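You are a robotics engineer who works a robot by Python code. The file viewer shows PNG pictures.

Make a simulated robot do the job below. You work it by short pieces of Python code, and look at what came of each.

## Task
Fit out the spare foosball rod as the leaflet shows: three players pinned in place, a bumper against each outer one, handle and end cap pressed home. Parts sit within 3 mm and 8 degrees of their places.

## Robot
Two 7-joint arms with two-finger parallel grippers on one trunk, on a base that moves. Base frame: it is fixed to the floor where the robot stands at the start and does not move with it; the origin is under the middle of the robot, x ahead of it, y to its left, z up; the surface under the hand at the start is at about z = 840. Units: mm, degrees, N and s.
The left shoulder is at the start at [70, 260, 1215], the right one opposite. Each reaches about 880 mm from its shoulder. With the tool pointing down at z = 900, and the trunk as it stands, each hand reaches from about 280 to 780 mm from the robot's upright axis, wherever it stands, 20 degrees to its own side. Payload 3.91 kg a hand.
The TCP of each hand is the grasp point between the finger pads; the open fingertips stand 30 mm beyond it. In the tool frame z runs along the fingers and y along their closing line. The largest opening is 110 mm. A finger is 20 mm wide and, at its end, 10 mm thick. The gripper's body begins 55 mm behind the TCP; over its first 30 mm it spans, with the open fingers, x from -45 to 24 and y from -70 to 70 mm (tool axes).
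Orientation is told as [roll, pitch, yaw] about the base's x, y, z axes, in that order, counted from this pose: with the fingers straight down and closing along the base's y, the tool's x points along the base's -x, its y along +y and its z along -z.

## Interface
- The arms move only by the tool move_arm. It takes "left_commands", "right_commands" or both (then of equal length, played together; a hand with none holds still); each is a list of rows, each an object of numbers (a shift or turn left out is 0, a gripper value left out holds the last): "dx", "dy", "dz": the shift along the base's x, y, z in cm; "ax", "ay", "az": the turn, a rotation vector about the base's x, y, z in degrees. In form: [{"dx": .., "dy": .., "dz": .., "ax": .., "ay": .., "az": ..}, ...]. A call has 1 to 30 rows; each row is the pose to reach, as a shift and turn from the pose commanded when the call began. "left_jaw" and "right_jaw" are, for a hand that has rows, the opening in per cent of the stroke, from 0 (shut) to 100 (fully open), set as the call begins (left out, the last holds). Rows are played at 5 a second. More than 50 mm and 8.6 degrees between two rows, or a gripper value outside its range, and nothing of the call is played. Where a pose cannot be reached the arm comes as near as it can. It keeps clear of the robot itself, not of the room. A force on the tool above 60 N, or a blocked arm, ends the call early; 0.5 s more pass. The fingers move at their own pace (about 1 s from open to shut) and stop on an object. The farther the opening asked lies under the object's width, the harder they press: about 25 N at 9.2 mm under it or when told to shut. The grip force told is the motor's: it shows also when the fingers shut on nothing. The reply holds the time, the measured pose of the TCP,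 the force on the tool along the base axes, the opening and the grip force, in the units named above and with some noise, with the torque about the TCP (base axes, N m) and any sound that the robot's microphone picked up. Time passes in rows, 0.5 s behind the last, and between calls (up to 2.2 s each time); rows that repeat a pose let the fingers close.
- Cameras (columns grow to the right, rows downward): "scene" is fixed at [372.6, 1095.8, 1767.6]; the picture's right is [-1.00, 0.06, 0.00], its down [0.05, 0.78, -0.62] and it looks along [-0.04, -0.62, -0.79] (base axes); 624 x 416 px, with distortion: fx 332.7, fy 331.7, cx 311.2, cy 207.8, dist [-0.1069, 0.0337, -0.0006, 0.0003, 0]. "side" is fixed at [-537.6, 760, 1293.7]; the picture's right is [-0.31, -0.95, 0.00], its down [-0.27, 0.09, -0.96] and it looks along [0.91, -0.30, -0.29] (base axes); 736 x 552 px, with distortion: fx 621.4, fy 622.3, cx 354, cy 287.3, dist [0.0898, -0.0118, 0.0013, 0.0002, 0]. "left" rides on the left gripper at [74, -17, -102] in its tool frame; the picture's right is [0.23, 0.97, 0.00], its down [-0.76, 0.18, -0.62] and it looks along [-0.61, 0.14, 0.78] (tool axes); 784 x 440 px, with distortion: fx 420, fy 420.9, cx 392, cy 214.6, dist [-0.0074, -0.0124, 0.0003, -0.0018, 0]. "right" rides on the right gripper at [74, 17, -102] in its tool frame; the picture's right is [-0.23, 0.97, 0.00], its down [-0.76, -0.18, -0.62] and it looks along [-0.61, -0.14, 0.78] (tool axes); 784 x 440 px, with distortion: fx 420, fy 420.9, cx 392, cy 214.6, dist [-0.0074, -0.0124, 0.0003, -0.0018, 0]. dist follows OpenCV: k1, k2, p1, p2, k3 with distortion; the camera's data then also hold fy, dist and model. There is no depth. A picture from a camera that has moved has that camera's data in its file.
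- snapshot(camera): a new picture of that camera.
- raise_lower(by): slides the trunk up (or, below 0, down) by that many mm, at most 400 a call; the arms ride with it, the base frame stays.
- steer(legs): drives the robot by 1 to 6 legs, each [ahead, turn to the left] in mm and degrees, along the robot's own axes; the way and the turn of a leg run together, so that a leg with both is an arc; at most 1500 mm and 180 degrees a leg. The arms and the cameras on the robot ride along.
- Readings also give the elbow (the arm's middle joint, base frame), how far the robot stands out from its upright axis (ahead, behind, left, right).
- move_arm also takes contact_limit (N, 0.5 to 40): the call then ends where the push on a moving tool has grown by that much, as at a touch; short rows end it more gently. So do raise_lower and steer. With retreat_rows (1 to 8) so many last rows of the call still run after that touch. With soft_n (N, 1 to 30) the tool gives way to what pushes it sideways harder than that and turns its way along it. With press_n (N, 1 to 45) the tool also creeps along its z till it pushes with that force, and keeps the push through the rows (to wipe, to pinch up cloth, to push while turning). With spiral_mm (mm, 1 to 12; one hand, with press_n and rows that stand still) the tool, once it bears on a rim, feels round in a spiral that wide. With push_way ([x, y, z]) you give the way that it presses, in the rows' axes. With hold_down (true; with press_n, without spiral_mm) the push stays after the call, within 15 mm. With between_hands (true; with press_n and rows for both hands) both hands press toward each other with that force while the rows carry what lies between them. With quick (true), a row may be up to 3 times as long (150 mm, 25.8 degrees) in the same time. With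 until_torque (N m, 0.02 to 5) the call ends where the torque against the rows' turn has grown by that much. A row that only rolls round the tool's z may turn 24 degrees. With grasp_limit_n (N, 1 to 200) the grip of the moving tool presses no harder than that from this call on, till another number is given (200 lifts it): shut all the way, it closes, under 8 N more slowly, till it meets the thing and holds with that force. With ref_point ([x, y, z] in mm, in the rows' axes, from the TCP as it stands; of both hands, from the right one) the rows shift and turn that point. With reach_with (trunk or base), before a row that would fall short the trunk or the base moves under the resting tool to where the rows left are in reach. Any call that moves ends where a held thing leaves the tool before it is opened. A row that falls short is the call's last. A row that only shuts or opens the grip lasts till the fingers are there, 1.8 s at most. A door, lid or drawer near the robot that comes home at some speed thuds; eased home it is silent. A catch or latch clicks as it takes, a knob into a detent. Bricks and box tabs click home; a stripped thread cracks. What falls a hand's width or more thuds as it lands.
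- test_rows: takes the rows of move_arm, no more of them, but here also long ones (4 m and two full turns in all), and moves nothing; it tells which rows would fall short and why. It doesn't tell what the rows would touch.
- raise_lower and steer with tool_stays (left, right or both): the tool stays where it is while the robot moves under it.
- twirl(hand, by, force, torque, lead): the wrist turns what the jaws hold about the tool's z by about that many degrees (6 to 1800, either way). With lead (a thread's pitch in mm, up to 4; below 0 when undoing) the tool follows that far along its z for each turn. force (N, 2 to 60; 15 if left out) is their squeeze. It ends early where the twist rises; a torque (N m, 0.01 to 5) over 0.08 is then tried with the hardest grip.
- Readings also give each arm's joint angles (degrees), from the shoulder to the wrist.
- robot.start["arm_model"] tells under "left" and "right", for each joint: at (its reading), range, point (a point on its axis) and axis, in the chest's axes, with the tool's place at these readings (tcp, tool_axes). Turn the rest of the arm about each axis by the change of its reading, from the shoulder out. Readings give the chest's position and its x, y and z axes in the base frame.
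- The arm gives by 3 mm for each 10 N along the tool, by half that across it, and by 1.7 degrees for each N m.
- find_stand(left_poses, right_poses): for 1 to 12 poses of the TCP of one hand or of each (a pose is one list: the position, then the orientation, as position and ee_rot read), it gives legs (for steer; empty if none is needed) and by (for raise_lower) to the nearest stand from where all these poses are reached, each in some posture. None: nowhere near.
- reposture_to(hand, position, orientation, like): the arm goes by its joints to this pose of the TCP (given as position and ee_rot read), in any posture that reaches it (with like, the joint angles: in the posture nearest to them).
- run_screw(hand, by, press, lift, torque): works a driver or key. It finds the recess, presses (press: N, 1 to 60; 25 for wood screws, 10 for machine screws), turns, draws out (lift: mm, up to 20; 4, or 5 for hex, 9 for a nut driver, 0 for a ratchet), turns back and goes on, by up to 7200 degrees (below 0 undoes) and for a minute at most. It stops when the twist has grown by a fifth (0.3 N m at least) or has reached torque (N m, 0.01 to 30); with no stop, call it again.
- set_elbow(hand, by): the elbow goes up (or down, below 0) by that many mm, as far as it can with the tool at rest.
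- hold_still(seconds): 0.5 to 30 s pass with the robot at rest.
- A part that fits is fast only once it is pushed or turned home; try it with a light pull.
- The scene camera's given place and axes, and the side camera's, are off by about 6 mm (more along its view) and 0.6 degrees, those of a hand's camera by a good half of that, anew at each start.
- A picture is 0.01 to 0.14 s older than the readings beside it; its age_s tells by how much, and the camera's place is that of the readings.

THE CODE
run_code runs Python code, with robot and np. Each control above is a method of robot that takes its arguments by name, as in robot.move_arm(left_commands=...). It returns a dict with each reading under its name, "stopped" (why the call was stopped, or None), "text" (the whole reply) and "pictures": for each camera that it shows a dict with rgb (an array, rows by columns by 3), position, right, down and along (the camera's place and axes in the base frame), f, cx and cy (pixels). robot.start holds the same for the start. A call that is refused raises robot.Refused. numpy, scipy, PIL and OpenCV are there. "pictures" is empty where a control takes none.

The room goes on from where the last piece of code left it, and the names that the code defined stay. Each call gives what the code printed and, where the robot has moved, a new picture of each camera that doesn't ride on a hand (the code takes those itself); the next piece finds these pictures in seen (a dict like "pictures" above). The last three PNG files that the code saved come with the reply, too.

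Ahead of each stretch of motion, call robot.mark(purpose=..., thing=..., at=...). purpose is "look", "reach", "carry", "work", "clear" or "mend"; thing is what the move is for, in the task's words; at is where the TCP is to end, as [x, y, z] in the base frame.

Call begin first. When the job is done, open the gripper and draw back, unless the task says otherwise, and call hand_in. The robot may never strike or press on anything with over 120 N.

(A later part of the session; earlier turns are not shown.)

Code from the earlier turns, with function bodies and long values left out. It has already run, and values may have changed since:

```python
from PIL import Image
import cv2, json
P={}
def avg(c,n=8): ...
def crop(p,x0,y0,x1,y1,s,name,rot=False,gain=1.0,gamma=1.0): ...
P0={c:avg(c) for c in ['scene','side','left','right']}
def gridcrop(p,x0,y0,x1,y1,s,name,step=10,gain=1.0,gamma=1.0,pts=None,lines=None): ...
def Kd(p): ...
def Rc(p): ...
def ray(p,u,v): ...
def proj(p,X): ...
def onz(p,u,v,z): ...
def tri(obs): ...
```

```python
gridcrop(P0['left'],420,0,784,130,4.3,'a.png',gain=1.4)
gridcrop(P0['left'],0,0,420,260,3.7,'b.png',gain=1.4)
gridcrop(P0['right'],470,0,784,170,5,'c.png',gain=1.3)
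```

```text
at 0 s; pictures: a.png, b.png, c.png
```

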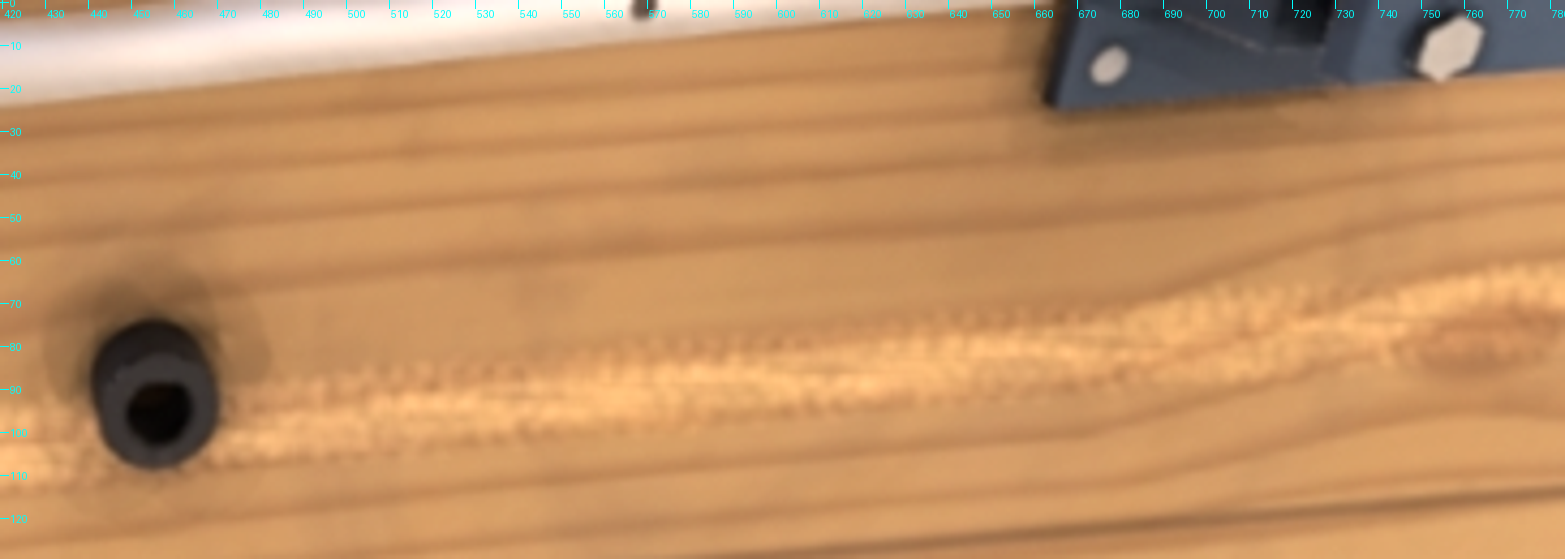

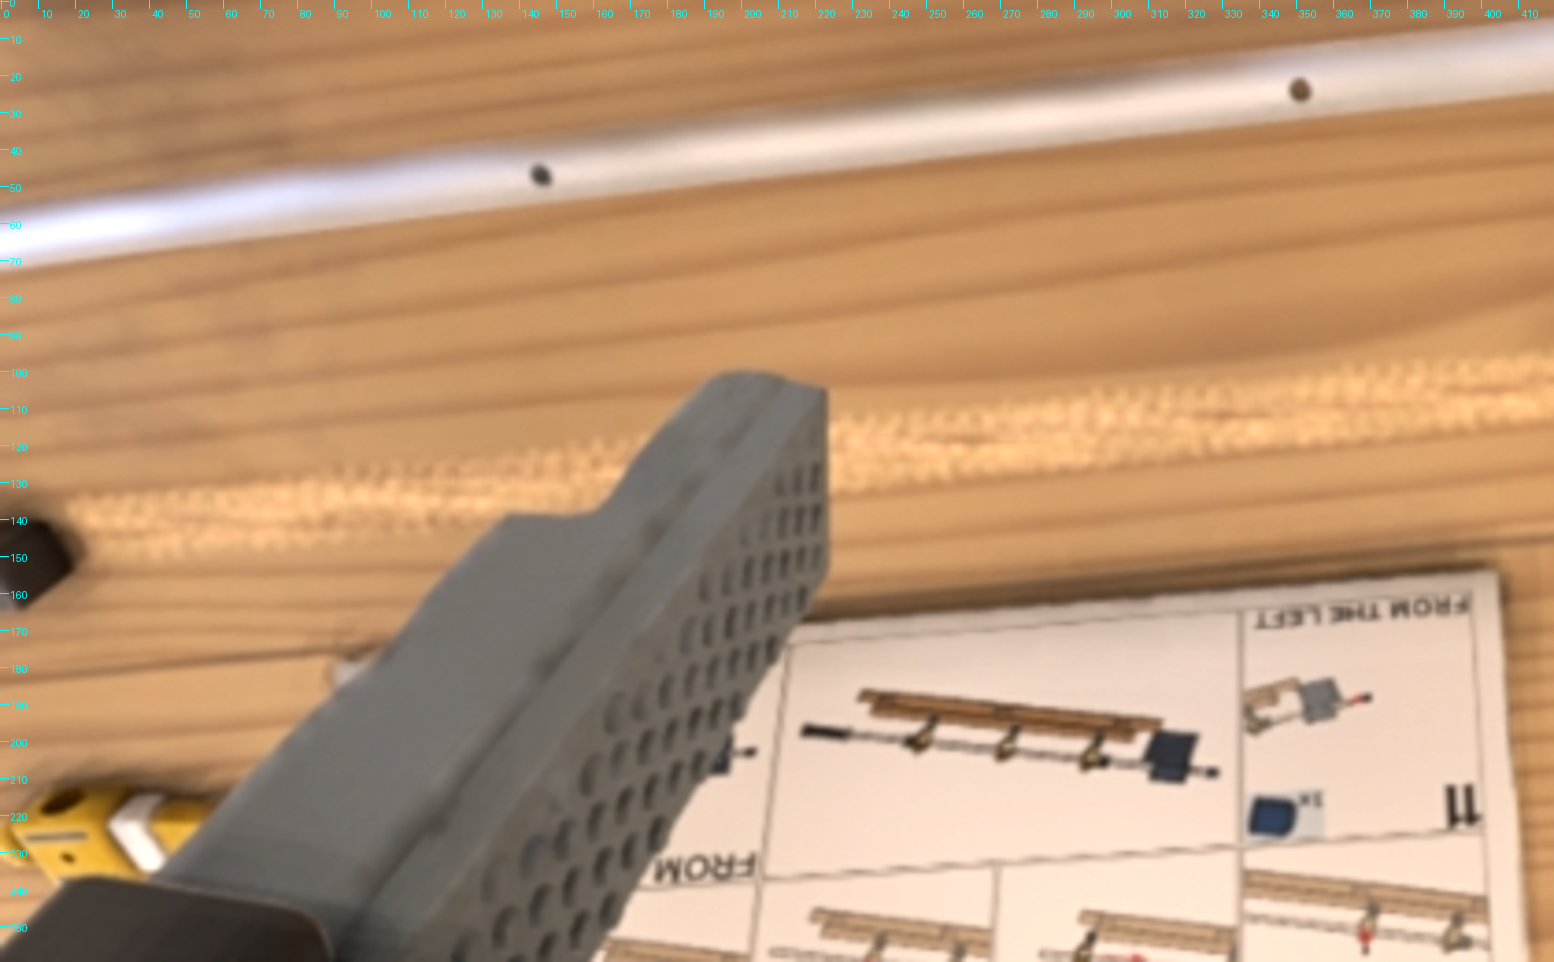

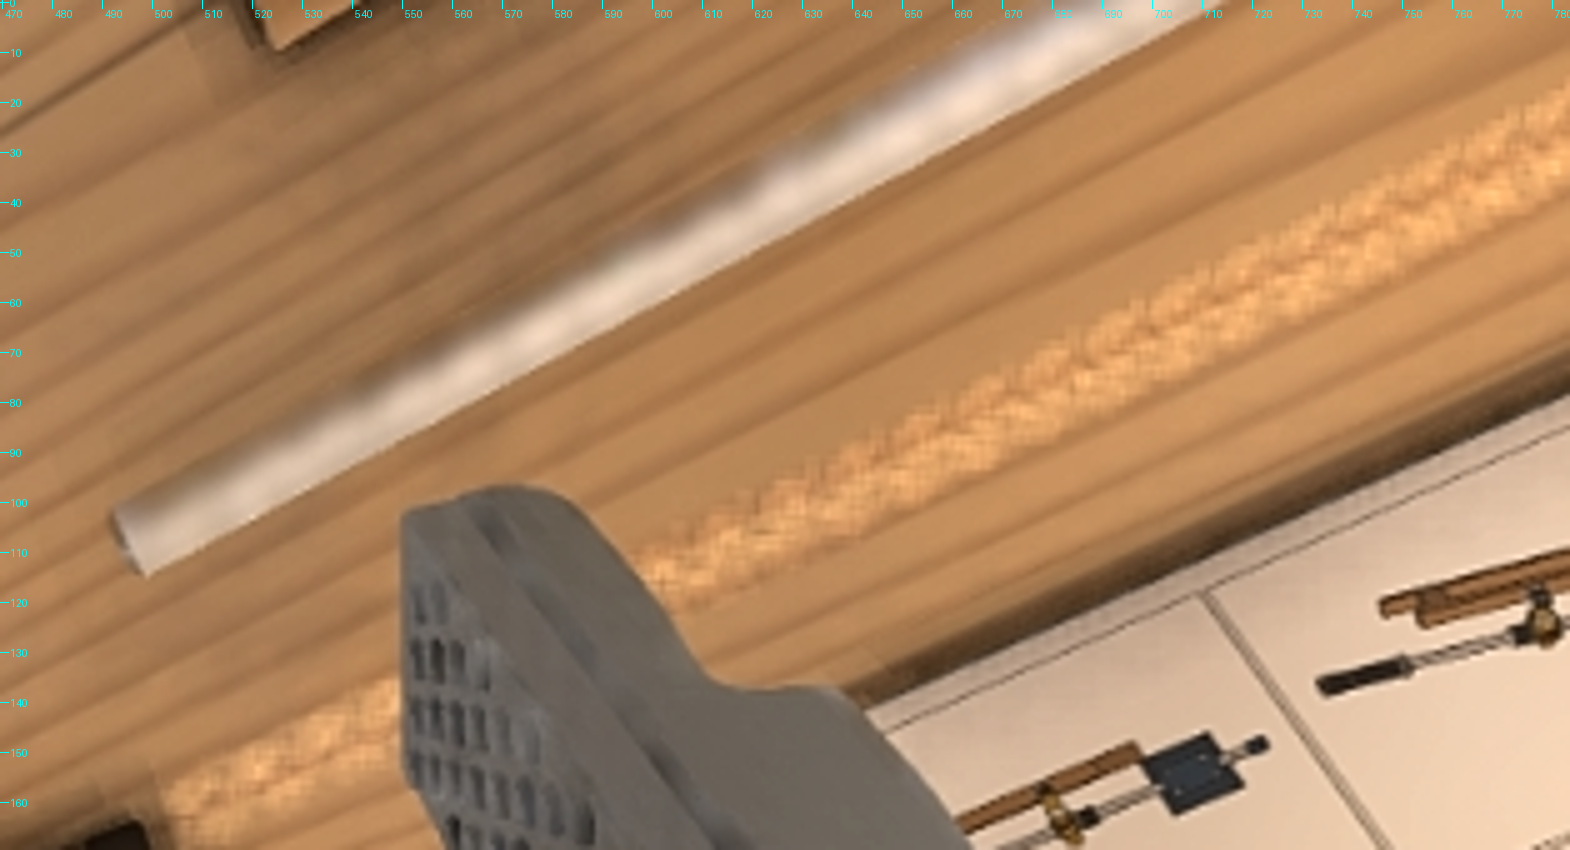

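```python
gridcrop(P0['side'],220,170,450,380,6,'a.png',gain=1.4)
gridcrop(P0['scene'],130,95,320,200,8,'b.png',gain=1.4)
gridcrop(P0['side'],410,230,600,330,8,'c.png',gain=1.5,gamma=0.8)
```

```text
at 0 s; pictures: a.png, b.png, c.png
```

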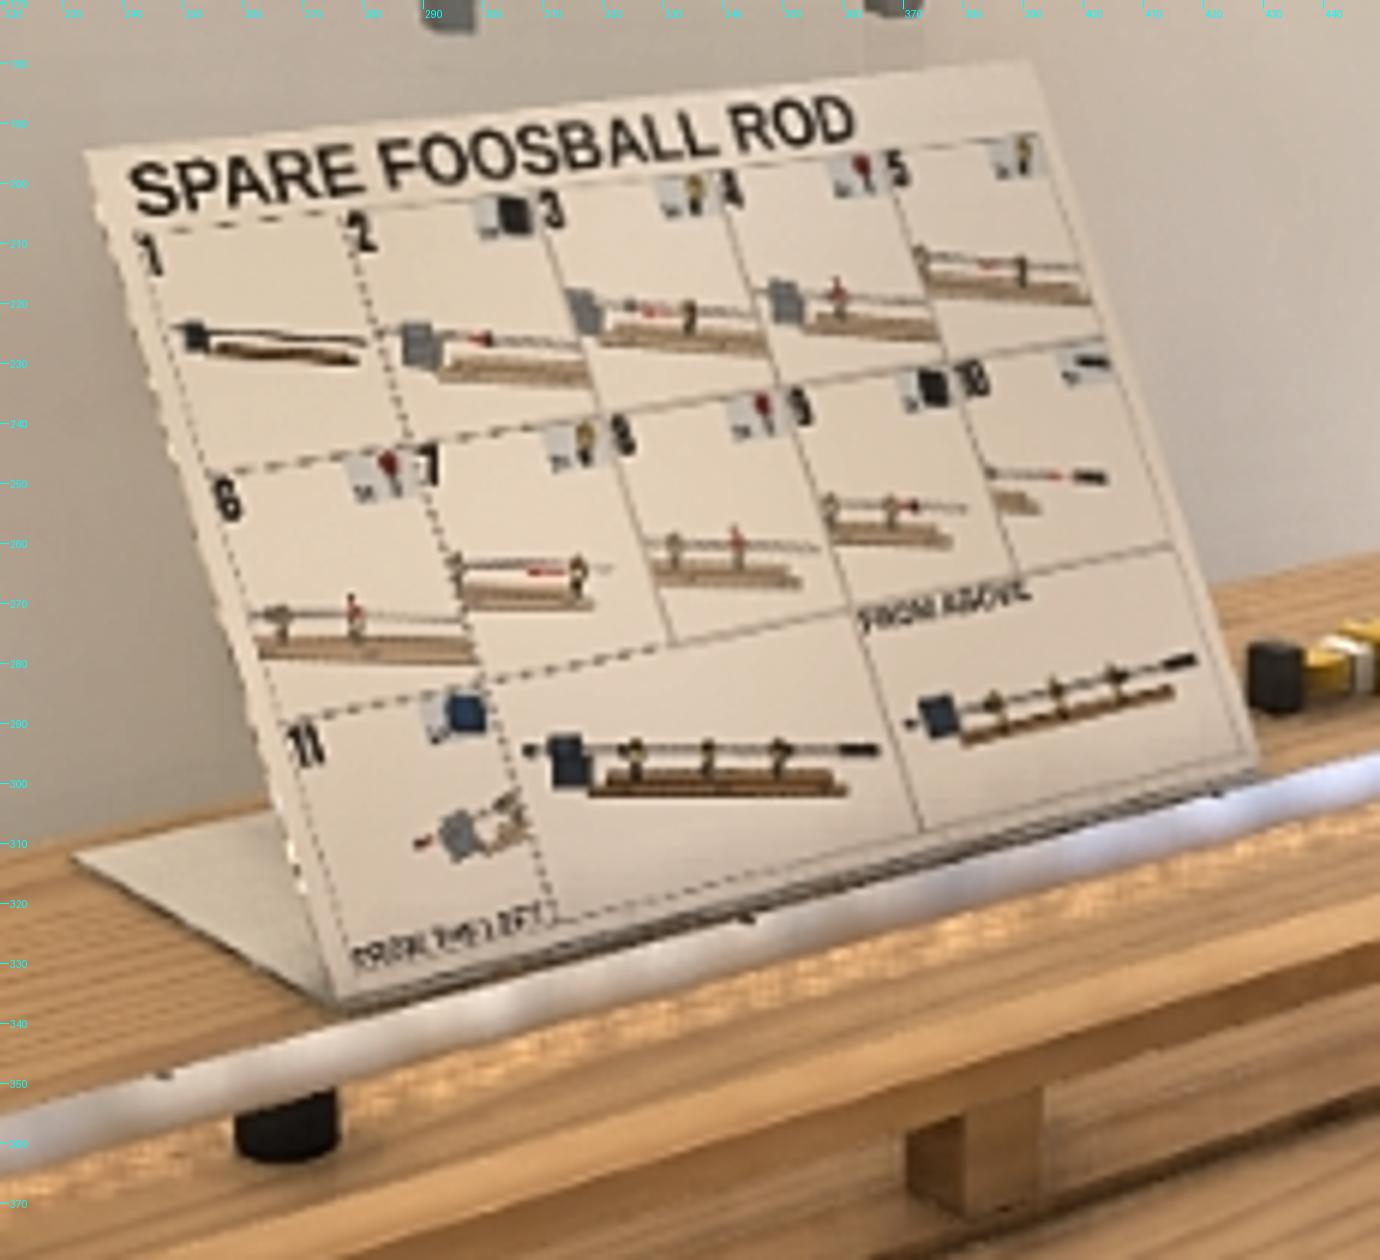

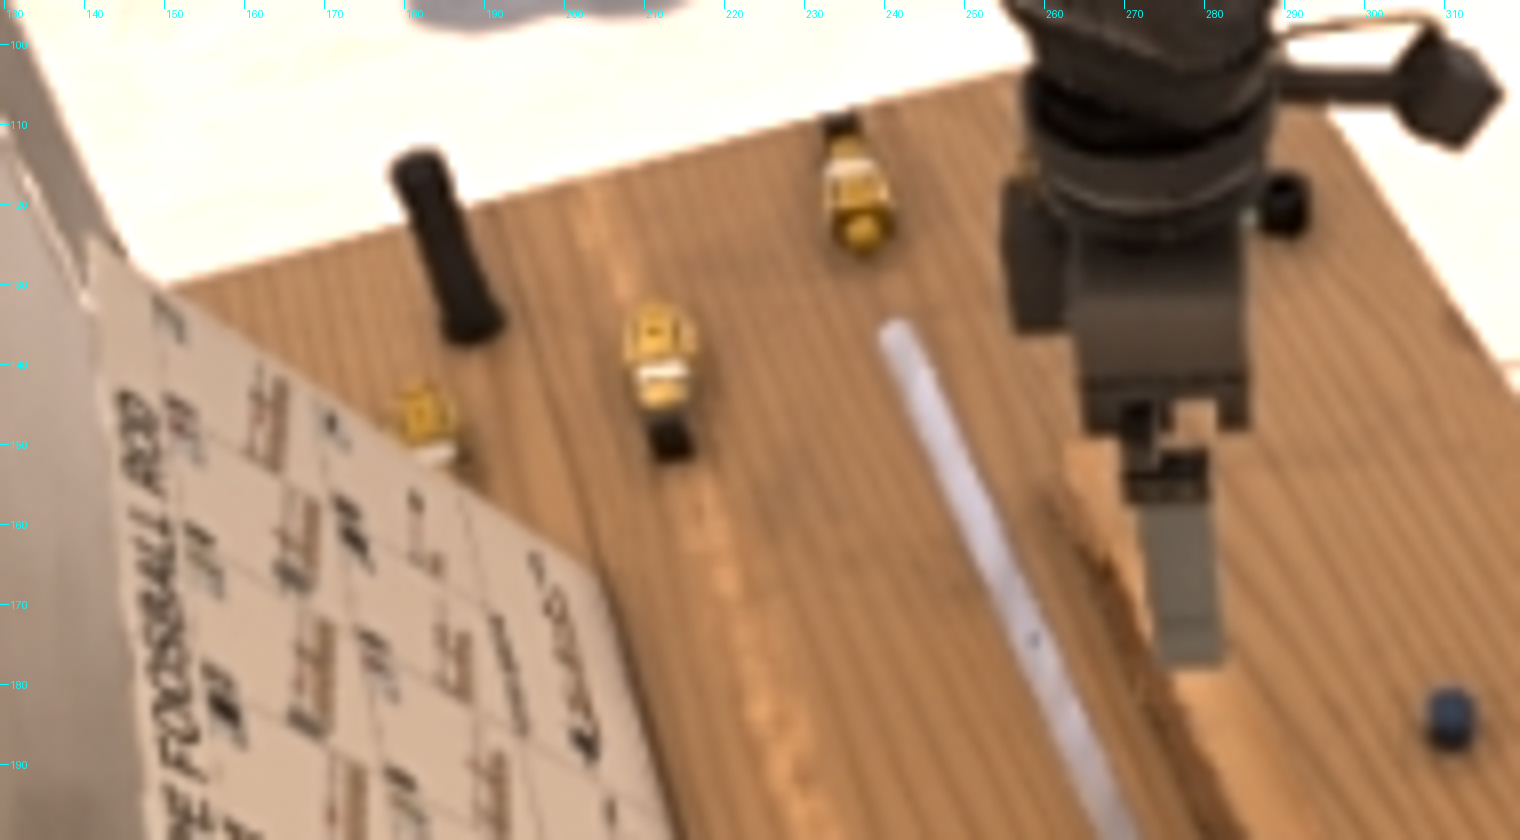

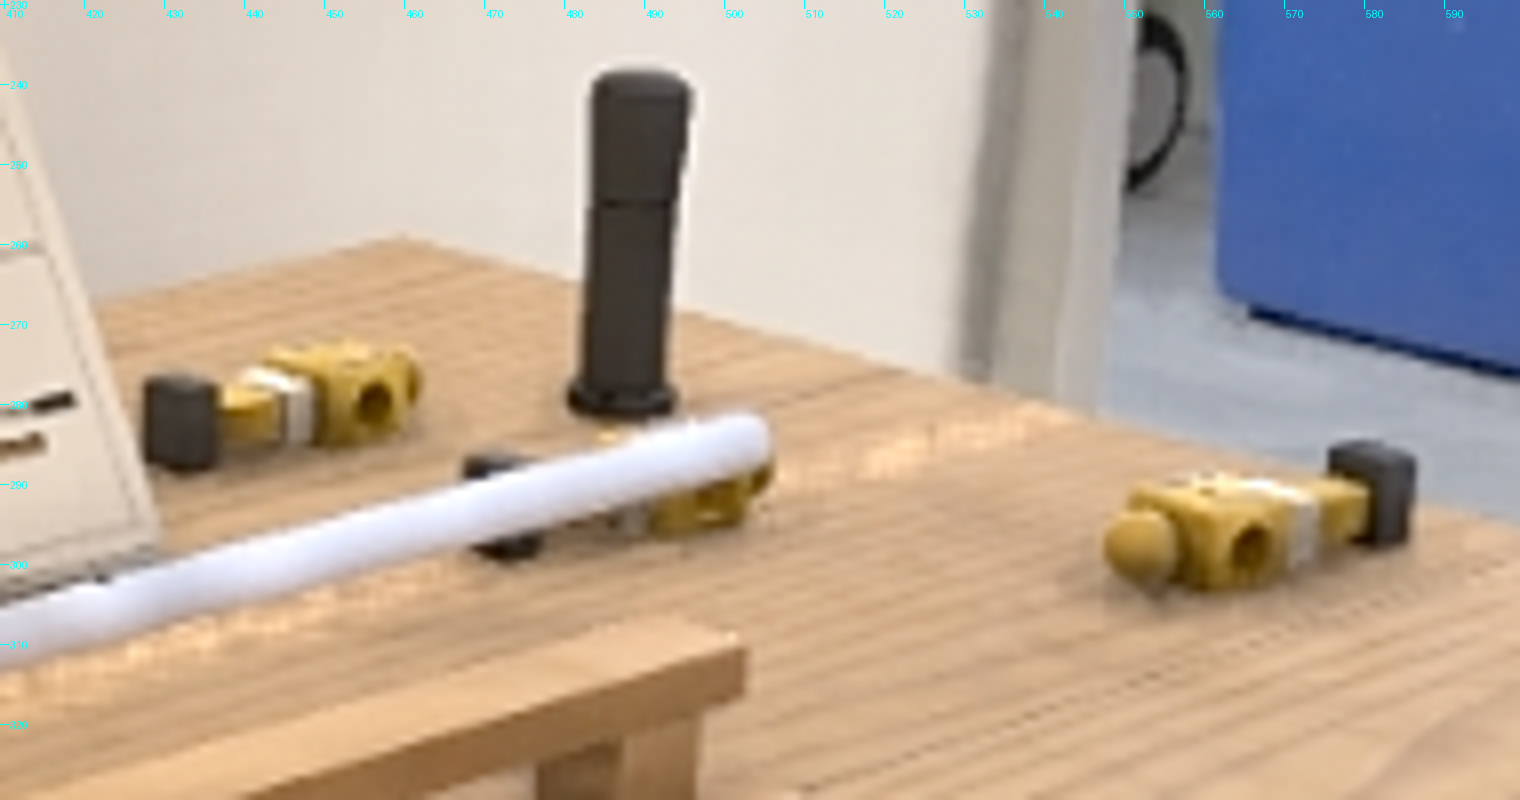

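```python
from scipy.optimize import least_squares
from scipy.spatial.transform import Rotation as Rot
obs={
'H1':dict(scene=(298.6,263.0),side=(247,348.3),left=(568.6,1.0)),
'H2':dict(scene=(276.6,214.3),side=(343.8,322.3),left=(351,24)),
'H3':dict(scene=(258.7,174.4),side=(422.3,301.7),left=(145.8,47)),
'b1':dict(scene=(314.6,311.2),side=(143,360.7),left=(756.7,10.9)),
'b2':dict(scene=(326.8,306.2),side=(151.8,368.0)),
'b3':dict(scene=(322.5,329),side=(106.2,370.0)),
'b4':dict(scene=(335,323.6),side=(114.3,377.5)),
's1':dict(scene=(304.6,320.5),left=(677.5,14.6)),
's2':dict(scene=(316,347.5),side=(95.6,423)),
's3':dict(scene=(343.3,335.6),side=(114.4,446.2)),
'pin1':dict(side=(260,436.5),scene=(369.8,270.3)),
'pin2':dict(side=(284,427.3),scene=(364,260.3)),
'pin3':dict(side=(307,419),scene=(358.2,251.0)),
'g1':dict(side=(246.3,464.5),scene=(371.4,280.6)),
'g2':dict(side=(319.7,435.4),scene=(354.2,250.8)),
'bumpA':dict(left=(456.6,95),scene=(258.5,258.3)),
'bumpB':dict(side=(630.6,326),scene=(290,118.7)),
'cap':dict(side=(467.6,365.2),scene=(310.8,183)),
'tip':dict(right=(495,108),side=(503.5,284.5),scene=(241.3,135.5)),
'end':dict(side=(52,406),scene=(340.5,356)),
'plA':dict(right=(343.7,155.1),side=(560,290.3),scene=(236.3,118.3)),
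'plB':dict(right=(447.9,199.1),scene=(211.2,135.7)),
'plC':dict(right=(496.3,253.3),left=(18,231.3),side=(451.5,272.8),scene=(181.7,145.5)),
'lf1':dict(right=(710.5,118.3),left=(212.8,173.7),side=(373,307.7)),
'lf2':dict(left=(404,154),side=(275.5,336),scene=(229,253.5)),
'lfTL':dict(side=(233.7,194.6),scene=(149.5,221.5)),
'lfTR':dict(side=(391.5,179.5),scene=(141,123.5)),
'htop':dict(side=(489.6,239.6),scene=(181.5,115),right=(432,303)),
'headA':dict(right=(363.3,142),side=(551.8,298),scene=(237.2,123.2)),
'rail1':dict(side=(225,395),scene=(335.8,280)),
}
def adj(p,d):
    q=dict(p); R=Rot.from_rotvec(np.radians(d[3:6])).as_matrix()@Rc(p)
    q['position']=np.array(p['position'])+d[:3]; q['right'],q['down'],q['along']=R.T; return q
cams=['scene','side','left','right']; names=list(obs)
X0=np.array([tri([(P0[c],*uv) for c,uv in obs[n].items()])[0] for n in names])
sig={'scene':(4,.4),'side':(4,.4),'left':(2.2,.25),'right':(2.2,.25)}
def res(x):
    C={c:adj(P0[c],x[6*i:6*i+6]) for i,c in enumerate(cams)}; X=x[24:].reshape(-1,3); r=[]
    for n,Xn in zip(names,X):
        for c,uv in obs[n].items(): r+=list((proj(C[c],Xn)[0]-uv)/0.4)
    for i,c in enumerate(cams): r+=list(x[6*i:6*i+3]/sig[c][0])+list(x[6*i+3:6*i+6]/sig[c][1])
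    g=lambda n:X[names.index(n)]
    r+=[(g('H1')[2]-g('H2')[2])/.5,(g('H3')[2]-g('H2')[2])/.5,(g('plA')[2]-g('plB')[2])/.3,(g('plA')[2]-g('plC')[2])/.3,(g('bumpA')[2]-g('bumpB')[2])/.5,(g('pin1')[2]-g('pin3')[2])/.5,(g('s1')[2]-g('s3')[2])/.3,(g('s1')[2]-g('s2')[2])/.3]
    return np.array(r)
s=least_squares(res,np.r_[np.zeros(24),X0.ravel()],loss='soft_l1')
print(s.x[:24].reshape(4,6)); C0={c:adj(P0[c],s.x[6*i:6*i+6]) for i,c in enumerate(cams)}
W0=dict(zip(names,s.x[24:].reshape(-1,3)))
for n in names: print(n,W0[n],[(c,np.round(proj(C0[c],W0[n])[0]-uv,1).tolist()) for c,uv in obs[n].items()])
```

```text
[[ 1.48 -3.02  1.28  0.33 -0.01 -0.03]
 [ 1.65  1.42  2.54  0.02  0.34 -0.49]
 [-1.91  1.98 -0.09 -0.04 -0.1   0.4 ]
 [ 0.58 -1.34 -1.02 -0.59 -0.19  0.05]]
H1 [381.34 630.46 917.09] [('scene', [-0.1, -0.1]), ('side', [0.2, -0.0]), ('left', [0.1, 0.1])]
H2 [444.58 451.02 917.2 ] [('scene', [-0.1, 0.1]), ('side', [-0.1, 0.2]), ('left', [-0.1, -0.0])]
H3 [507.93 270.95 917.18] [('scene', [-0.0, 0.2]), ('side', [-0.0, -0.1]), ('left', [-0.0, -0.0])]
b1 [345.63 783.66 933.43] [('scene', [-0.0, 0.1]), ('side', [-0.3, -0.3]), ('left', [-0.1, -0.2])]
b2 [312.94 772.17 933.93] [('scene', [0.0, 0.1]), ('side', [0.0, -0.0])]
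b3 [329.02 830.81 932.94] [('scene', [-0.0, -0.0]), ('side', [-0.0, 0.0])]
b4 [296.45 819.53 934.4 ] [('scene', [-0.0, -0.1]), ('side', [-0.0, 0.0])]
s1 [372.34 776.52 847.72] [('scene', [0.0, -0.2]), ('left', [0.0, 0.0])]
s2 [345.54 853.39 847.67] [('scene', [0.1, 0.0]), ('side', [-0.0, -0.2])]
s3 [269.75 826.45 847.8 ] [('scene', [-0.2, 0.1]), ('side', [0.0, 0.2])]
pin1 [172.   649.5  881.62] [('side', [-0.0, 0.1]), ('scene', [-0.1, -0.1])]
pin2 [183.93 615.79 882.1 ] [('side', [0.0, -0.0]), ('scene', [0.0, 0.1])]
pin3 [196.43 581.71 881.57] [('side', [0.0, -0.1]), ('scene', [0.1, 0.0])]
g1 [165.42 669.1  849.75] [('side', [0.1, -0.0]), ('scene', [0.0, 0.2])]
g2 [202.97 562.53 849.76] [('side', [0.1, -0.1]), ('scene', [0.0, 0.2])]
bumpA [504.85 577.34 863.35] [('left', [0.0, 0.0]), ('scene', [0.1, -0.1])]
bumpB [ 391.32 -120.37  863.41] [('side', [-0.1, 0.2]), ('scene', [-0.0, -0.9])]
cap [323.44 270.01 861.98] [('side', [-0.1, 0.1]), ('scene', [0.0, -0.6])]
tip [586.85  44.3  909.08] [('right', [-0.2, -0.1]), ('side', [-0.4, -0.5]), ('scene', [0.0, 0.4])]
end [288.83 894.91 909.99] [('side', [0.1, -0.0]), ('scene', [0.1, 0.3])]
plA [ 630.69 -136.89  864.68] [('right', [0.3, -0.0]), ('side', [0.6, -0.1]), ('scene', [-0.3, -0.5])]
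plB [726.5  -20.93 864.69] [('right', [-0.0, -0.0]), ('scene', [-0.1, 0.1])]
plC [842.03  34.89 864.72] [('right', [-0.0, -0.0]), ('left', [-0.1, 0.1]), ('side', [-0.0, 0.3]), ('scene', [-0.1, 0.6])]
lf1 [685.64 306.02 851.52] [('right', [-0.1, 0.0]), ('left', [0.3, -0.1]), ('side', [0.2, -0.3])]
lf2 [603.2  542.43 843.6 ] [('left', [0.0, 0.1]), ('side', [-0.1, 0.2]), ('scene', [0.1, -0.3])]
lfTL [ 751.46  589.16 1103.33] [('side', [-0.3, 0.2]), ('scene', [-0.0, -1.6])]
lfTR [ 878.06  190.65 1104.33] [('side', [0.0, -0.0]), ('scene', [-0.0, 0.1])]
htop [836.55 -66.34 945.11] [('side', [0.2, 0.4]), ('scene', [0.4, 0.1]), ('right', [0.1, 0.3])]
headA [ 626.01 -111.65  849.99] [('right', [-0.0, -0.0]), ('side', [0.1, -0.2]), ('scene', [-0.0, 0.7])]
rail1 [277.31 679.41 894.11] [('side', [-0.1, 0.0]), ('scene', [-0.0, -0.2])]
at 0 s; pictures: none, as the robot has not moved
```

```python
gridcrop(P0['scene'],280,0,624,416,3,'a.png',step=20,gain=1.3)
gridcrop(P0['side'],400,0,736,552,2.5,'b.png',step=20,gain=1.3)
d=W0['H1']-W0['H3']; d[2]=0; U=d/np.linalg.norm(d); N=np.array([U[1],-U[0],0]); Z=np.array([0,0,1.])
O=W0['H3']-240*U; O[2]=0
def rf(X): X=np.array(X,float)-O; return np.array([X@U,X@N,X[2]])
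def wf(u,n,z): return O+u*U+n*N+z*Z
print(U,N,O,np.degrees(np.arctan2(N[1],N[0])))
for n in names: print(n,rf(W0[n]))
print('robot',rf([0,0,0]))
for uv in [(296,108),(349,189),(388,247),(477,386)]: print('edge',rf(onz(C0['scene'],*uv,840)))
for uv in [(546,399),(693,334),(240,552)]: print('edge side',rf(onz(C0['side'],*uv,840)))
for uv in [(100,0),(250,155),(398,310)]: print('edge r',rf(onz(C0['right'],*uv,840)))
```

```text
[-0.33  0.94  0.  ] [0.94 0.33 0.  ] [587.64  44.58   0.  ] 19.398394652654872
H1 [621.14  -0.   917.09]
H2 [430.88   0.06 917.2 ]
H3 [240.    -0.   917.18]
b1 [777.51  17.21 933.43]
b2 [777.53 -17.44 933.93]
b3 [827.5   17.19 932.94]
b4 [827.67 -17.27 934.4 ]
s1 [761.9   40.03 847.72]
s2 [843.31  40.28 847.67]
s3 [843.07 -40.15 847.8 ]
pin1 [ 708.63 -191.13  881.62]
pin2 [ 672.87 -191.07  882.1 ]
pin3 [ 636.57 -190.6   881.57]
g1 [ 729.3  -190.82  849.75]
g2 [ 616.31 -190.8   849.76]
bumpA [530.01  98.86 863.35]
bumpB [ -90.38 -239.96  863.41]
cap [ 300.39 -174.33  861.98]
tip [ -0.    -0.83 909.08]
end [901.31   0.58 909.99]
plA [-185.47  -19.67  864.68]
plB [-107.91  109.22  864.69]
plC [-93.63 236.74 864.72]
lf1 [214.05 179.27 851.52]
lf2 [464.42 180.03 843.6 ]
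lfTL [ 459.26  335.4  1103.33]
lfTR [  41.32  322.45 1104.33]
htop [-187.29  197.95  945.11]
headA [-160.1   -15.69  849.99]
rail1 [701.86 -81.86 894.11]
robot [ 153.13 -569.09    0.  ]
edge [-179.27 -302.24  840.  ]
edge [ 367.6  -299.58  840.  ]
edge [ 641.81 -303.02  840.  ]
edge [1102.33 -301.78  840.  ]
edge side [ 260.76 -302.6   840.  ]
edge side [-207.37 -303.99  840.  ]
edge side [ 804.01 -315.05  840.  ]
edge r [-300.66 -296.44  840.  ]
edge r [-300.77  -74.96  840.  ]
edge r [-304.63  298.23  840.  ]
at 0 s; pictures: a.png, b.png
```

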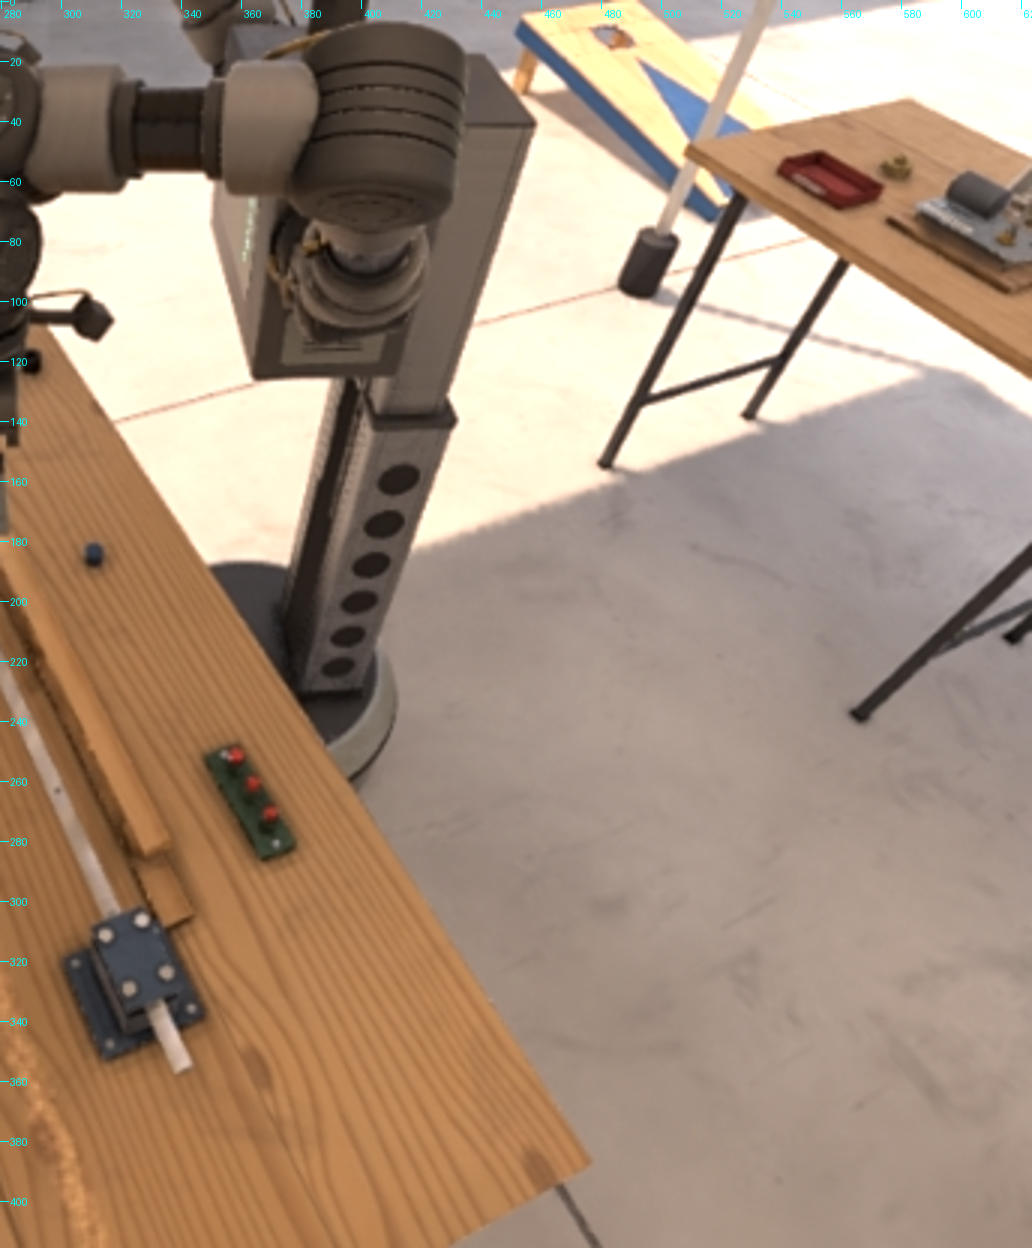

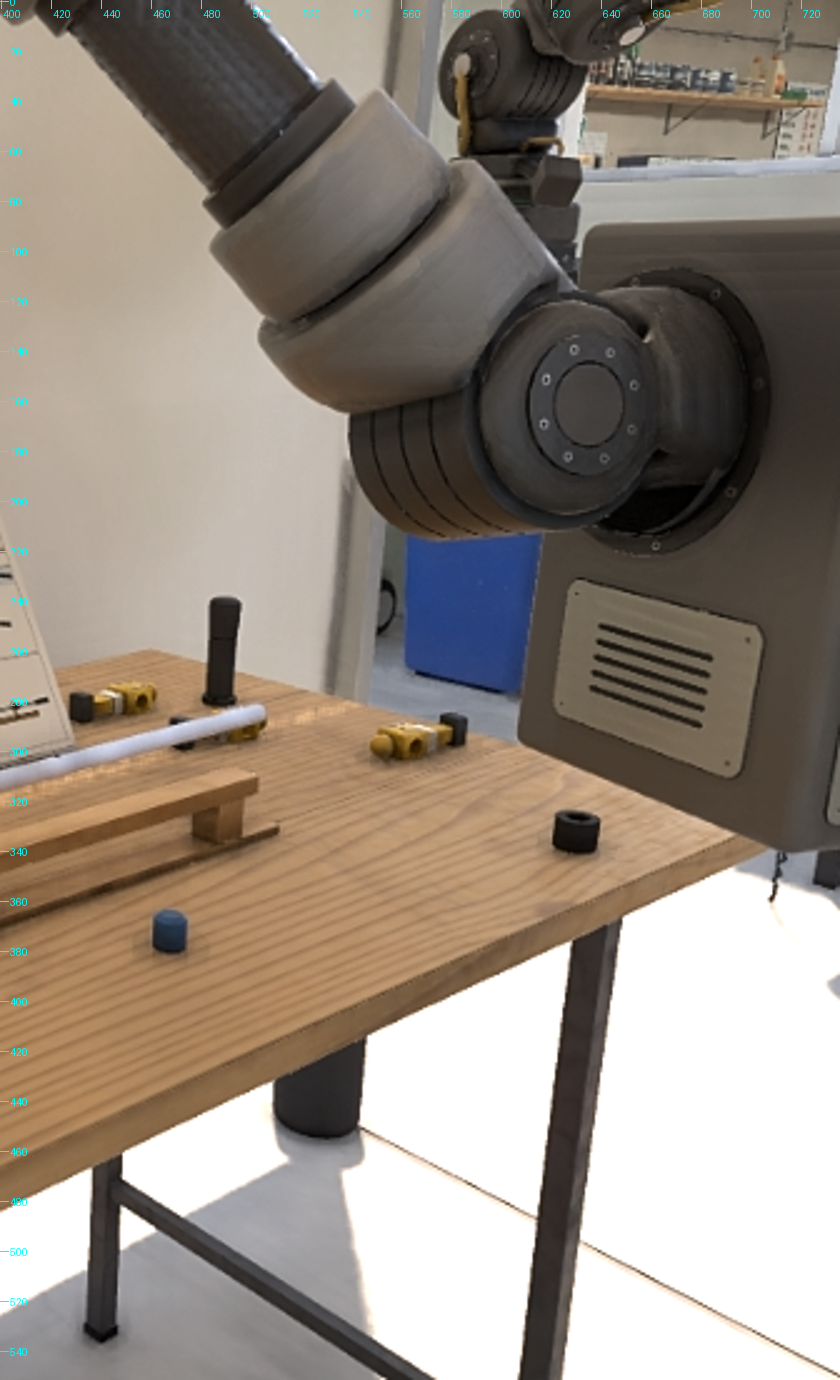

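```python
print('chest FLB',tri([(C0['side'],607,296),(C0['scene'],364,126)]))
print('chest BLB',tri([(C0['side'],716,339),(C0['scene'],412,124.5)]))
for uv in [(402,139),(431,139),(380,230),(400,229)]:
    for y in (60,90):
        r=ray(C0['scene'],*uv);o=C0['scene']['position'];print(uv,o+r*(y-o[1])/r[1])
print('leg',rf(onz(C0['side'],440,534,0)))
AM=robot.start['arm_model']
Rt0=np.diag([-1.,1,-1])
def R_from_rpy(rpy): return Rot.from_euler('xyz',rpy,degrees=True).as_matrix()@Rt0
def rpy_from_R(R): return Rot.from_matrix(R@Rt0.T).as_euler('xyz',degrees=True)
def rv(axis,deg): a=np.array(axis,float); return Rot.from_rotvec(a/np.linalg.norm(a)*np.radians(deg)).as_matrix()
def fk(h,q):
    m=AM[h]; R=np.eye(3); t=np.zeros(3); pts=[];ax=[]
    for i in range(7):
        p=np.array(m['point'][i]);a=np.array(m['axis'][i]);a=a/np.linalg.norm(a)
        pts.append(R@p+t);ax.append(R@a)
        th=np.radians(q[i]-m['at'][i]);K=np.array([[0,-a[2],a[1]],[a[2],0,-a[0]],[-a[1],a[0],0]])
        Ri=np.eye(3)+np.sin(th)*K+(1-np.cos(th))*K@K
        t=R@(p-Ri@p)+t;R=R@Ri
    return R@np.array(m['tcp'])+t,R@np.array(m['tool_axes']).T,np.array(pts),np.array(ax)
def ik(h,p,R,q0,stand=(0,0,0,1215),it=60,wc=0.02):
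    Rb=rv([0,0,1],stand[2]); p=Rb.T@(np.array(p)-[stand[0],stand[1],stand[3]]); R=Rb.T@R
    rg=np.array(AM[h]['range']);q=np.array(q0,float);mid=rg.mean(1);hw=(rg[:,1]-rg[:,0])/2
    for k in range(it):
        x,Rx,pts,ax=fk(h,q)
        e=np.r_[(p-x)/300,Rot.from_matrix(R@Rx.T).as_rotvec()]
        J=np.vstack([np.cross(ax,x-pts).T/300,ax.T])
        Ji=J.T@np.linalg.inv(J@J.T+1e-3*np.eye(6))
        dq=Ji@e
        if k<it-10: dq+=(np.eye(7)-Ji@J)@(-((q-mid)/hw)**7*0.3)
        m=np.abs(dq).max()
        if m>0.3:dq*=0.3/m
        q=np.clip(q+np.degrees(dq),rg[:,0],rg[:,1])
    x,Rx,pts,ax=fk(h,q)
    err=np.linalg.norm(p-x)+300*np.linalg.norm(Rot.from_matrix(R@Rx.T).as_rotvec())
    return q,err,np.min(np.minimum(q-rg[:,0],rg[:,1]-q)),pts@Rb.T+[stand[0],stand[1],stand[3]]
print(fk('left',AM['left']['at'])[:2])
# player geometry from right camera
Cr=C0['right']
for nm,a,b in [('A',(297.5,174.5),(343.7,155.1)),('B',(498,182.5),(447.9,199.1)),('C',(542,235),(496.3,253.3))]:
    f=onz(Cr,*a,868);h=onz(Cr,*b,864.7);d=h-f;print(nm,f,h,np.linalg.norm(d[:2]),np.degrees(np.arctan2(d[1],d[0])))
gridcrop(Cr,280,120,385,195,14,'a.png',gain=1.3,step=5)
gridcrop(Cr,410,155,560,275,10,'b.png',gain=1.3,step=5)
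```

```text
chest FLB (array([ 131.11,  172.3 , 1034.51]), [array([ 0.4, -0.4]), array([-0. ,  0.2])])
chest BLB (array([ -40.53,  174.24, 1037.24]), [array([ 0.2, -0.2]), array([-0. ,  0.1])])
(402, 139) [-66.86  60.   872.62]
(402, 139) [-54.06  90.   898.66]
(431, 139) [-192.8    60.    867.99]
(431, 139) [-176.33   90.    894.16]
(380, 230) [-84.67  60.   200.38]
(380, 230) [-71.35  90.   245.95]
(400, 229) [-202.     60.    199.03]
(400, 229) [-185.26   90.    244.63]
leg [-170.95  308.43    0.  ]
(array([414.9, 477.6,  -4.1]), array([[-1., -0.,  0.],
       [-0.,  1.,  0.],
       [-0.,  0., -1.]]))
A [ 643.11 -202.37  868.  ] [ 630.65 -137.21  864.7 ] 66.33913455050201 100.82696709558651
B [711.74  46.14 868.  ] [726.54 -20.91 864.7 ] 68.66091299010719 -77.55130429407747
C [816.6  100.83 868.  ] [842.1   34.91 864.7 ] 70.67924516417156 -68.85293747437963
at 0 s; pictures: a.png, b.png
```

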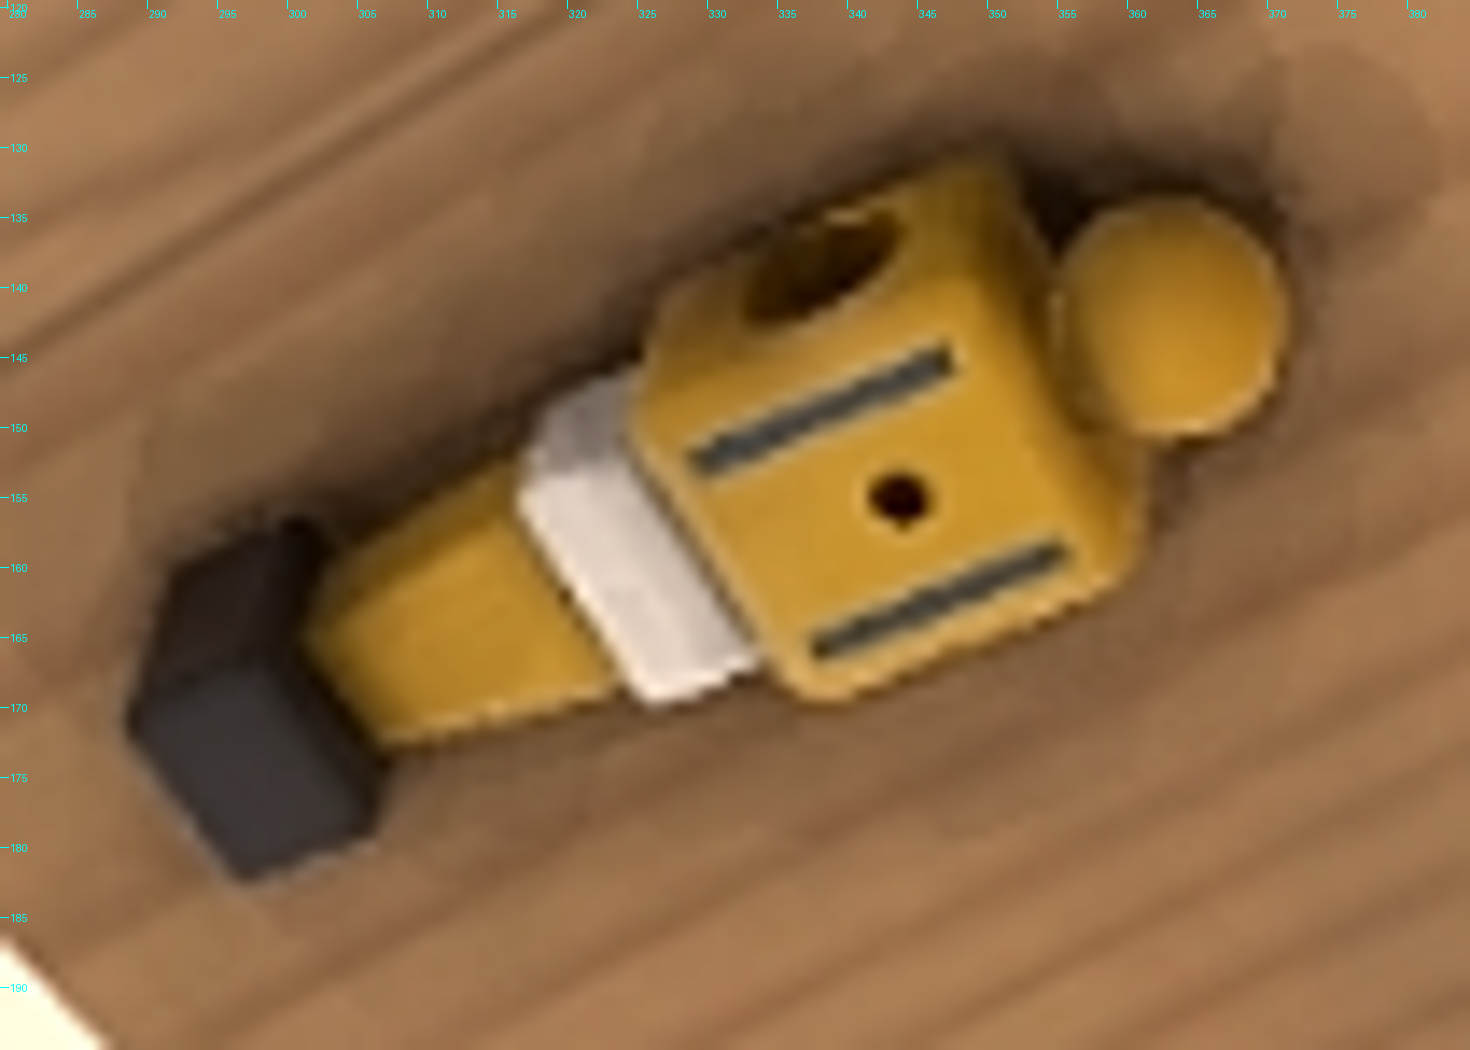

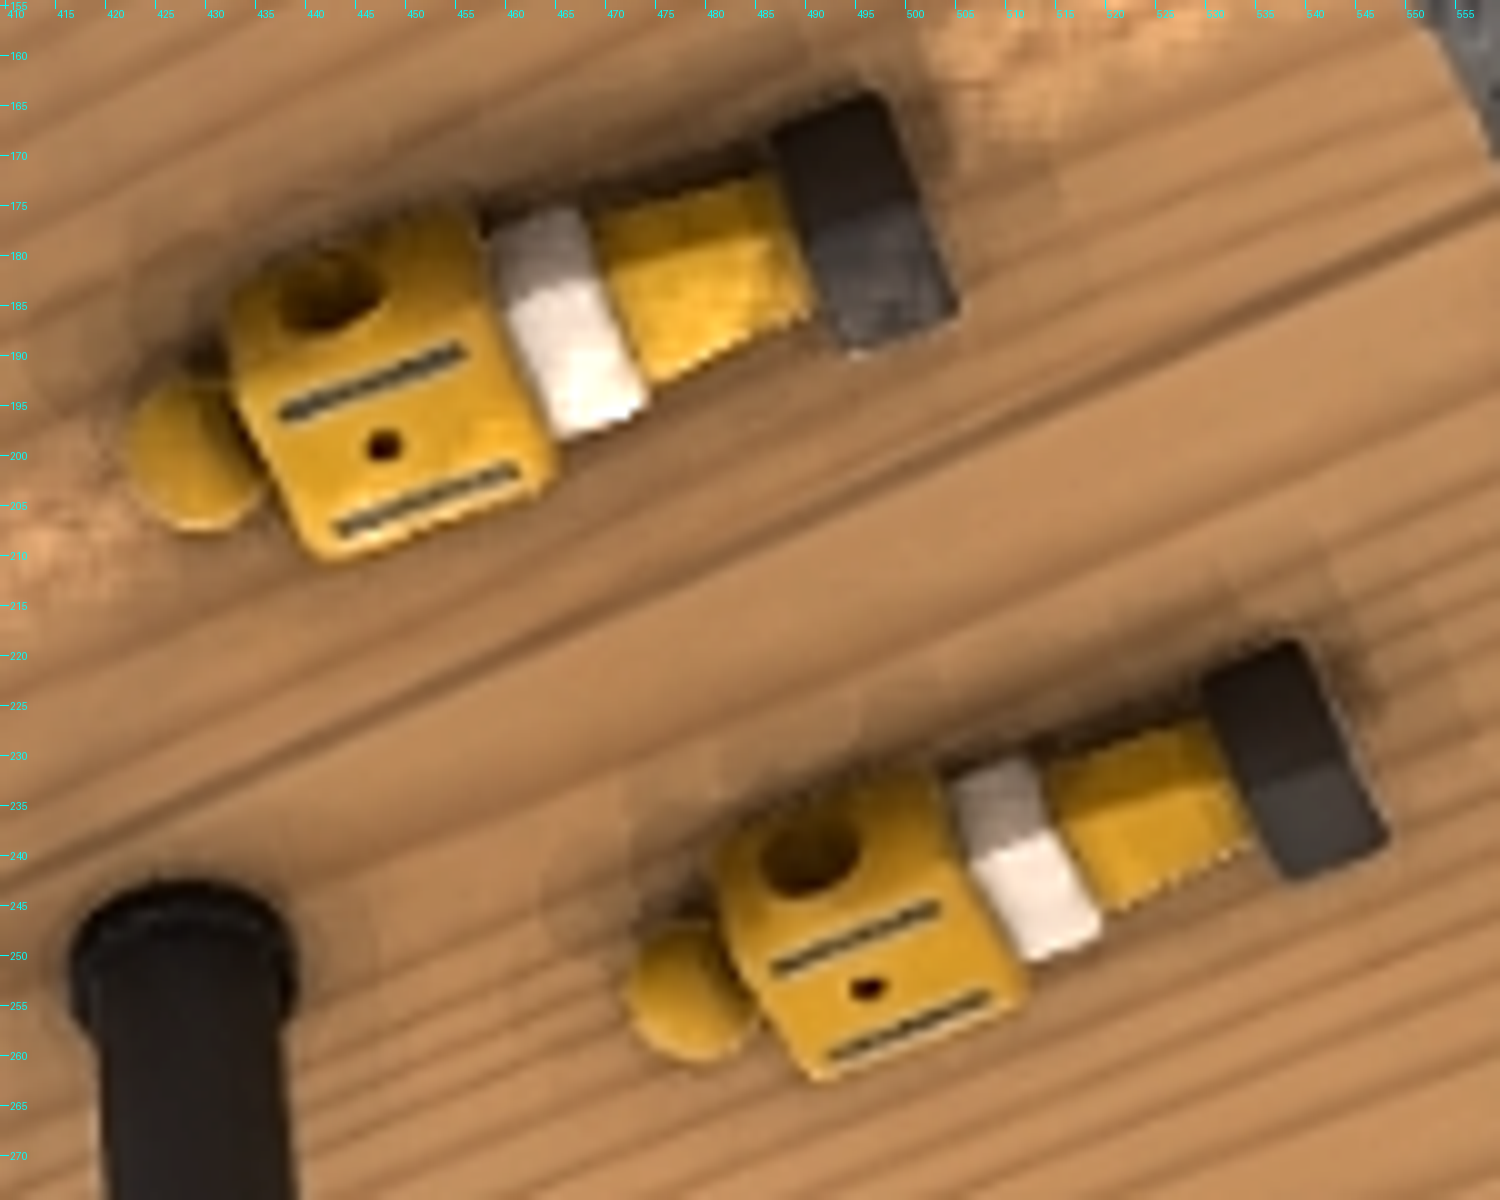

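```python
import time
def Rtool(z,x):
    z=np.array(z,float);z/=np.linalg.norm(z);x=np.array(x,float);x=x-z*(x@z);x/=np.linalg.norm(x);return np.array([x,np.cross(z,x),z]).T
def hd(deg): return np.array([np.cos(np.radians(deg)),np.sin(np.radians(deg)),0])
def Rtilt(h,a):  # heading h (vector), pitched a below level, camera up
    return Rtool(np.cos(np.radians(a))*h-np.sin(np.radians(a))*Z,Z)
def arc(a,t):
    th=np.radians(t)
    return (a,0,0) if abs(t)<1e-6 else (a*np.sin(th)/th,a*(1-np.cos(th))/th,t)
def interp(poses,dp=60,da=15):
    out=[poses[0]]
    for (p0,R0),(p1,R1) in zip(poses[:-1],poses[1:]):
        w=Rot.from_matrix(R1@R0.T).as_rotvec();n=int(max(1,np.ceil(np.linalg.norm(p1-p0)/dp),np.ceil(np.degrees(np.linalg.norm(w))/da)))
        for k in range(1,n+1): out.append((p0+(p1-p0)*k/n,Rot.from_rotvec(w*k/n).as_matrix()@R0))
    return out
def follow(h,poses,stand,q0=None,verbose=False):
    q=np.array(AM[h]['at']) if q0 is None else q0; worst=0;mm=999;qs=[]
    for i,(p,R) in enumerate(interp(poses)):
        q,e,m,pts=ik(h,p,R,q,stand,it=60 if i==0 else 20);worst=max(worst,e);mm=min(mm,m);qs.append(q)
        if verbose: print(np.round(rf(p)),np.round(q),round(e,1),np.round(rf(pts[3])))
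    return worst,mm,np.array(qs)
PL={'A':(W0['plA'],100.8),'B':(W0['plB'],-77.5),'C':(W0['plC'],-68.9)}
def plpath(nm,uH,side=1):
    X,a=PL[nm];h=hd(a);p=X-35*h;p[2]=862
    R0=Rtool(-Z,side*h);R1=Rtool(-Z,side*N)
    return [(p,R0),(p+60*Z,R0),(wf(-40,-35,919),R1),(wf(uH,-35,919),R1)]
t0=time.time()
for leg in [(150,0),(200,0),(150,-15),(200,-15),(230,-10),(150,-30),(200,-30)]:
    st=(*arc(*leg),1215);out=[]
    for nm,uH in [('A',620),('B',430),('C',240)]:
        w,m,qs=follow('left',plpath(nm,uH)[::-1],st,q0=np.array([-13,137,17,106,-72,43,0.]));out.append((nm,round(w,1),round(m),int(qs[:,3].min())))
    print(leg,np.round(rf([st[0],st[1],0])),out)
print(time.time()-t0)
```

```text
(150, 0) [ 103. -428.    0.] [('A', np.float64(133.6), 0, 45), ('B', np.float64(474.7), 0, 94), ('C', np.float64(508.3), 0, 73)]
(200, 0) [  87. -380.    0.] [('A', np.float64(697.8), 0, 113), ('B', np.float64(448.4), 0, 103), ('C', np.float64(455.8), 0, 82)]
(150, -15) [  85. -436.    0.] [('A', np.float64(491.0), 0, 104), ('B', np.float64(249.7), 0, 99), ('C', np.float64(266.8), 0, 77)]
(200, -15) [  63. -391.    0.] [('A', np.float64(488.7), 0, 113), ('B', np.float64(273.4), 0, 109), ('C', np.float64(272.8), 0, 88)]
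(230, -10) [  58. -360.    0.] [('A', np.float64(562.6), 0, 117), ('B', np.float64(316.7), 0, 112), ('C', np.float64(316.7), 0, 92)]
(150, -30) [  69. -447.    0.] [('A', np.float64(279.8), 0, 102), ('B', np.float64(228.0), 0, 110), ('C', np.float64(228.9), 0, 89)]
(200, -30) [  41. -406.    0.] [('A', np.float64(327.3), 0, 99), ('B', np.float64(326.2), 0, 120), ('C', np.float64(337.3), 0, 101)]
6.256802320480347
at 0 s; pictures: none, as the robot has not moved
```

```python
for h in ('left','right'):
    x,R,pts,ax=fk(h,np.zeros(7));print(h,x);print(R);print(np.c_[pts,ax])
```

```text
left [  70.01  259.94 -877.98]
[[-1.  0.  0.]
 [ 0.  1.  0.]
 [-0.  0. -1.]]
[[  69.8   187.6     0.1     0.     -1.     -0.  ]
 [  69.8   259.9     0.1     1.     -0.      0.  ]
 [  69.83  259.92 -113.49   -0.     -0.      1.  ]
 [ 100.87  260.01 -378.34   -0.     -1.     -0.  ]
 [  69.87  259.98 -610.42    1.     -0.      0.  ]
 [  69.91  259.96 -687.98   -0.     -1.     -0.  ]
 [  69.93  259.96 -742.98   -0.     -0.      1.  ]]
right [  69.98 -260.18 -878.12]
[[-1.  0.  0.]
 [ 0.  1.  0.]
 [-0.  0. -1.]]
[[  69.8  -188.      0.      0.     -1.     -0.  ]
 [  69.81 -260.4    -0.03   -1.     -0.     -0.  ]
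 [  69.83 -260.36 -113.55    0.      0.     -1.  ]
 [ 100.9  -260.28 -378.53   -0.     -1.     -0.  ]
 [  70.   -260.17 -610.62   -1.      0.     -0.  ]
 [  69.98 -260.19 -688.12    0.     -1.     -0.  ]
 [  70.   -260.16 -743.12    0.      0.     -1.  ]]
at 0 s; pictures: none, as the robot has not moved
```

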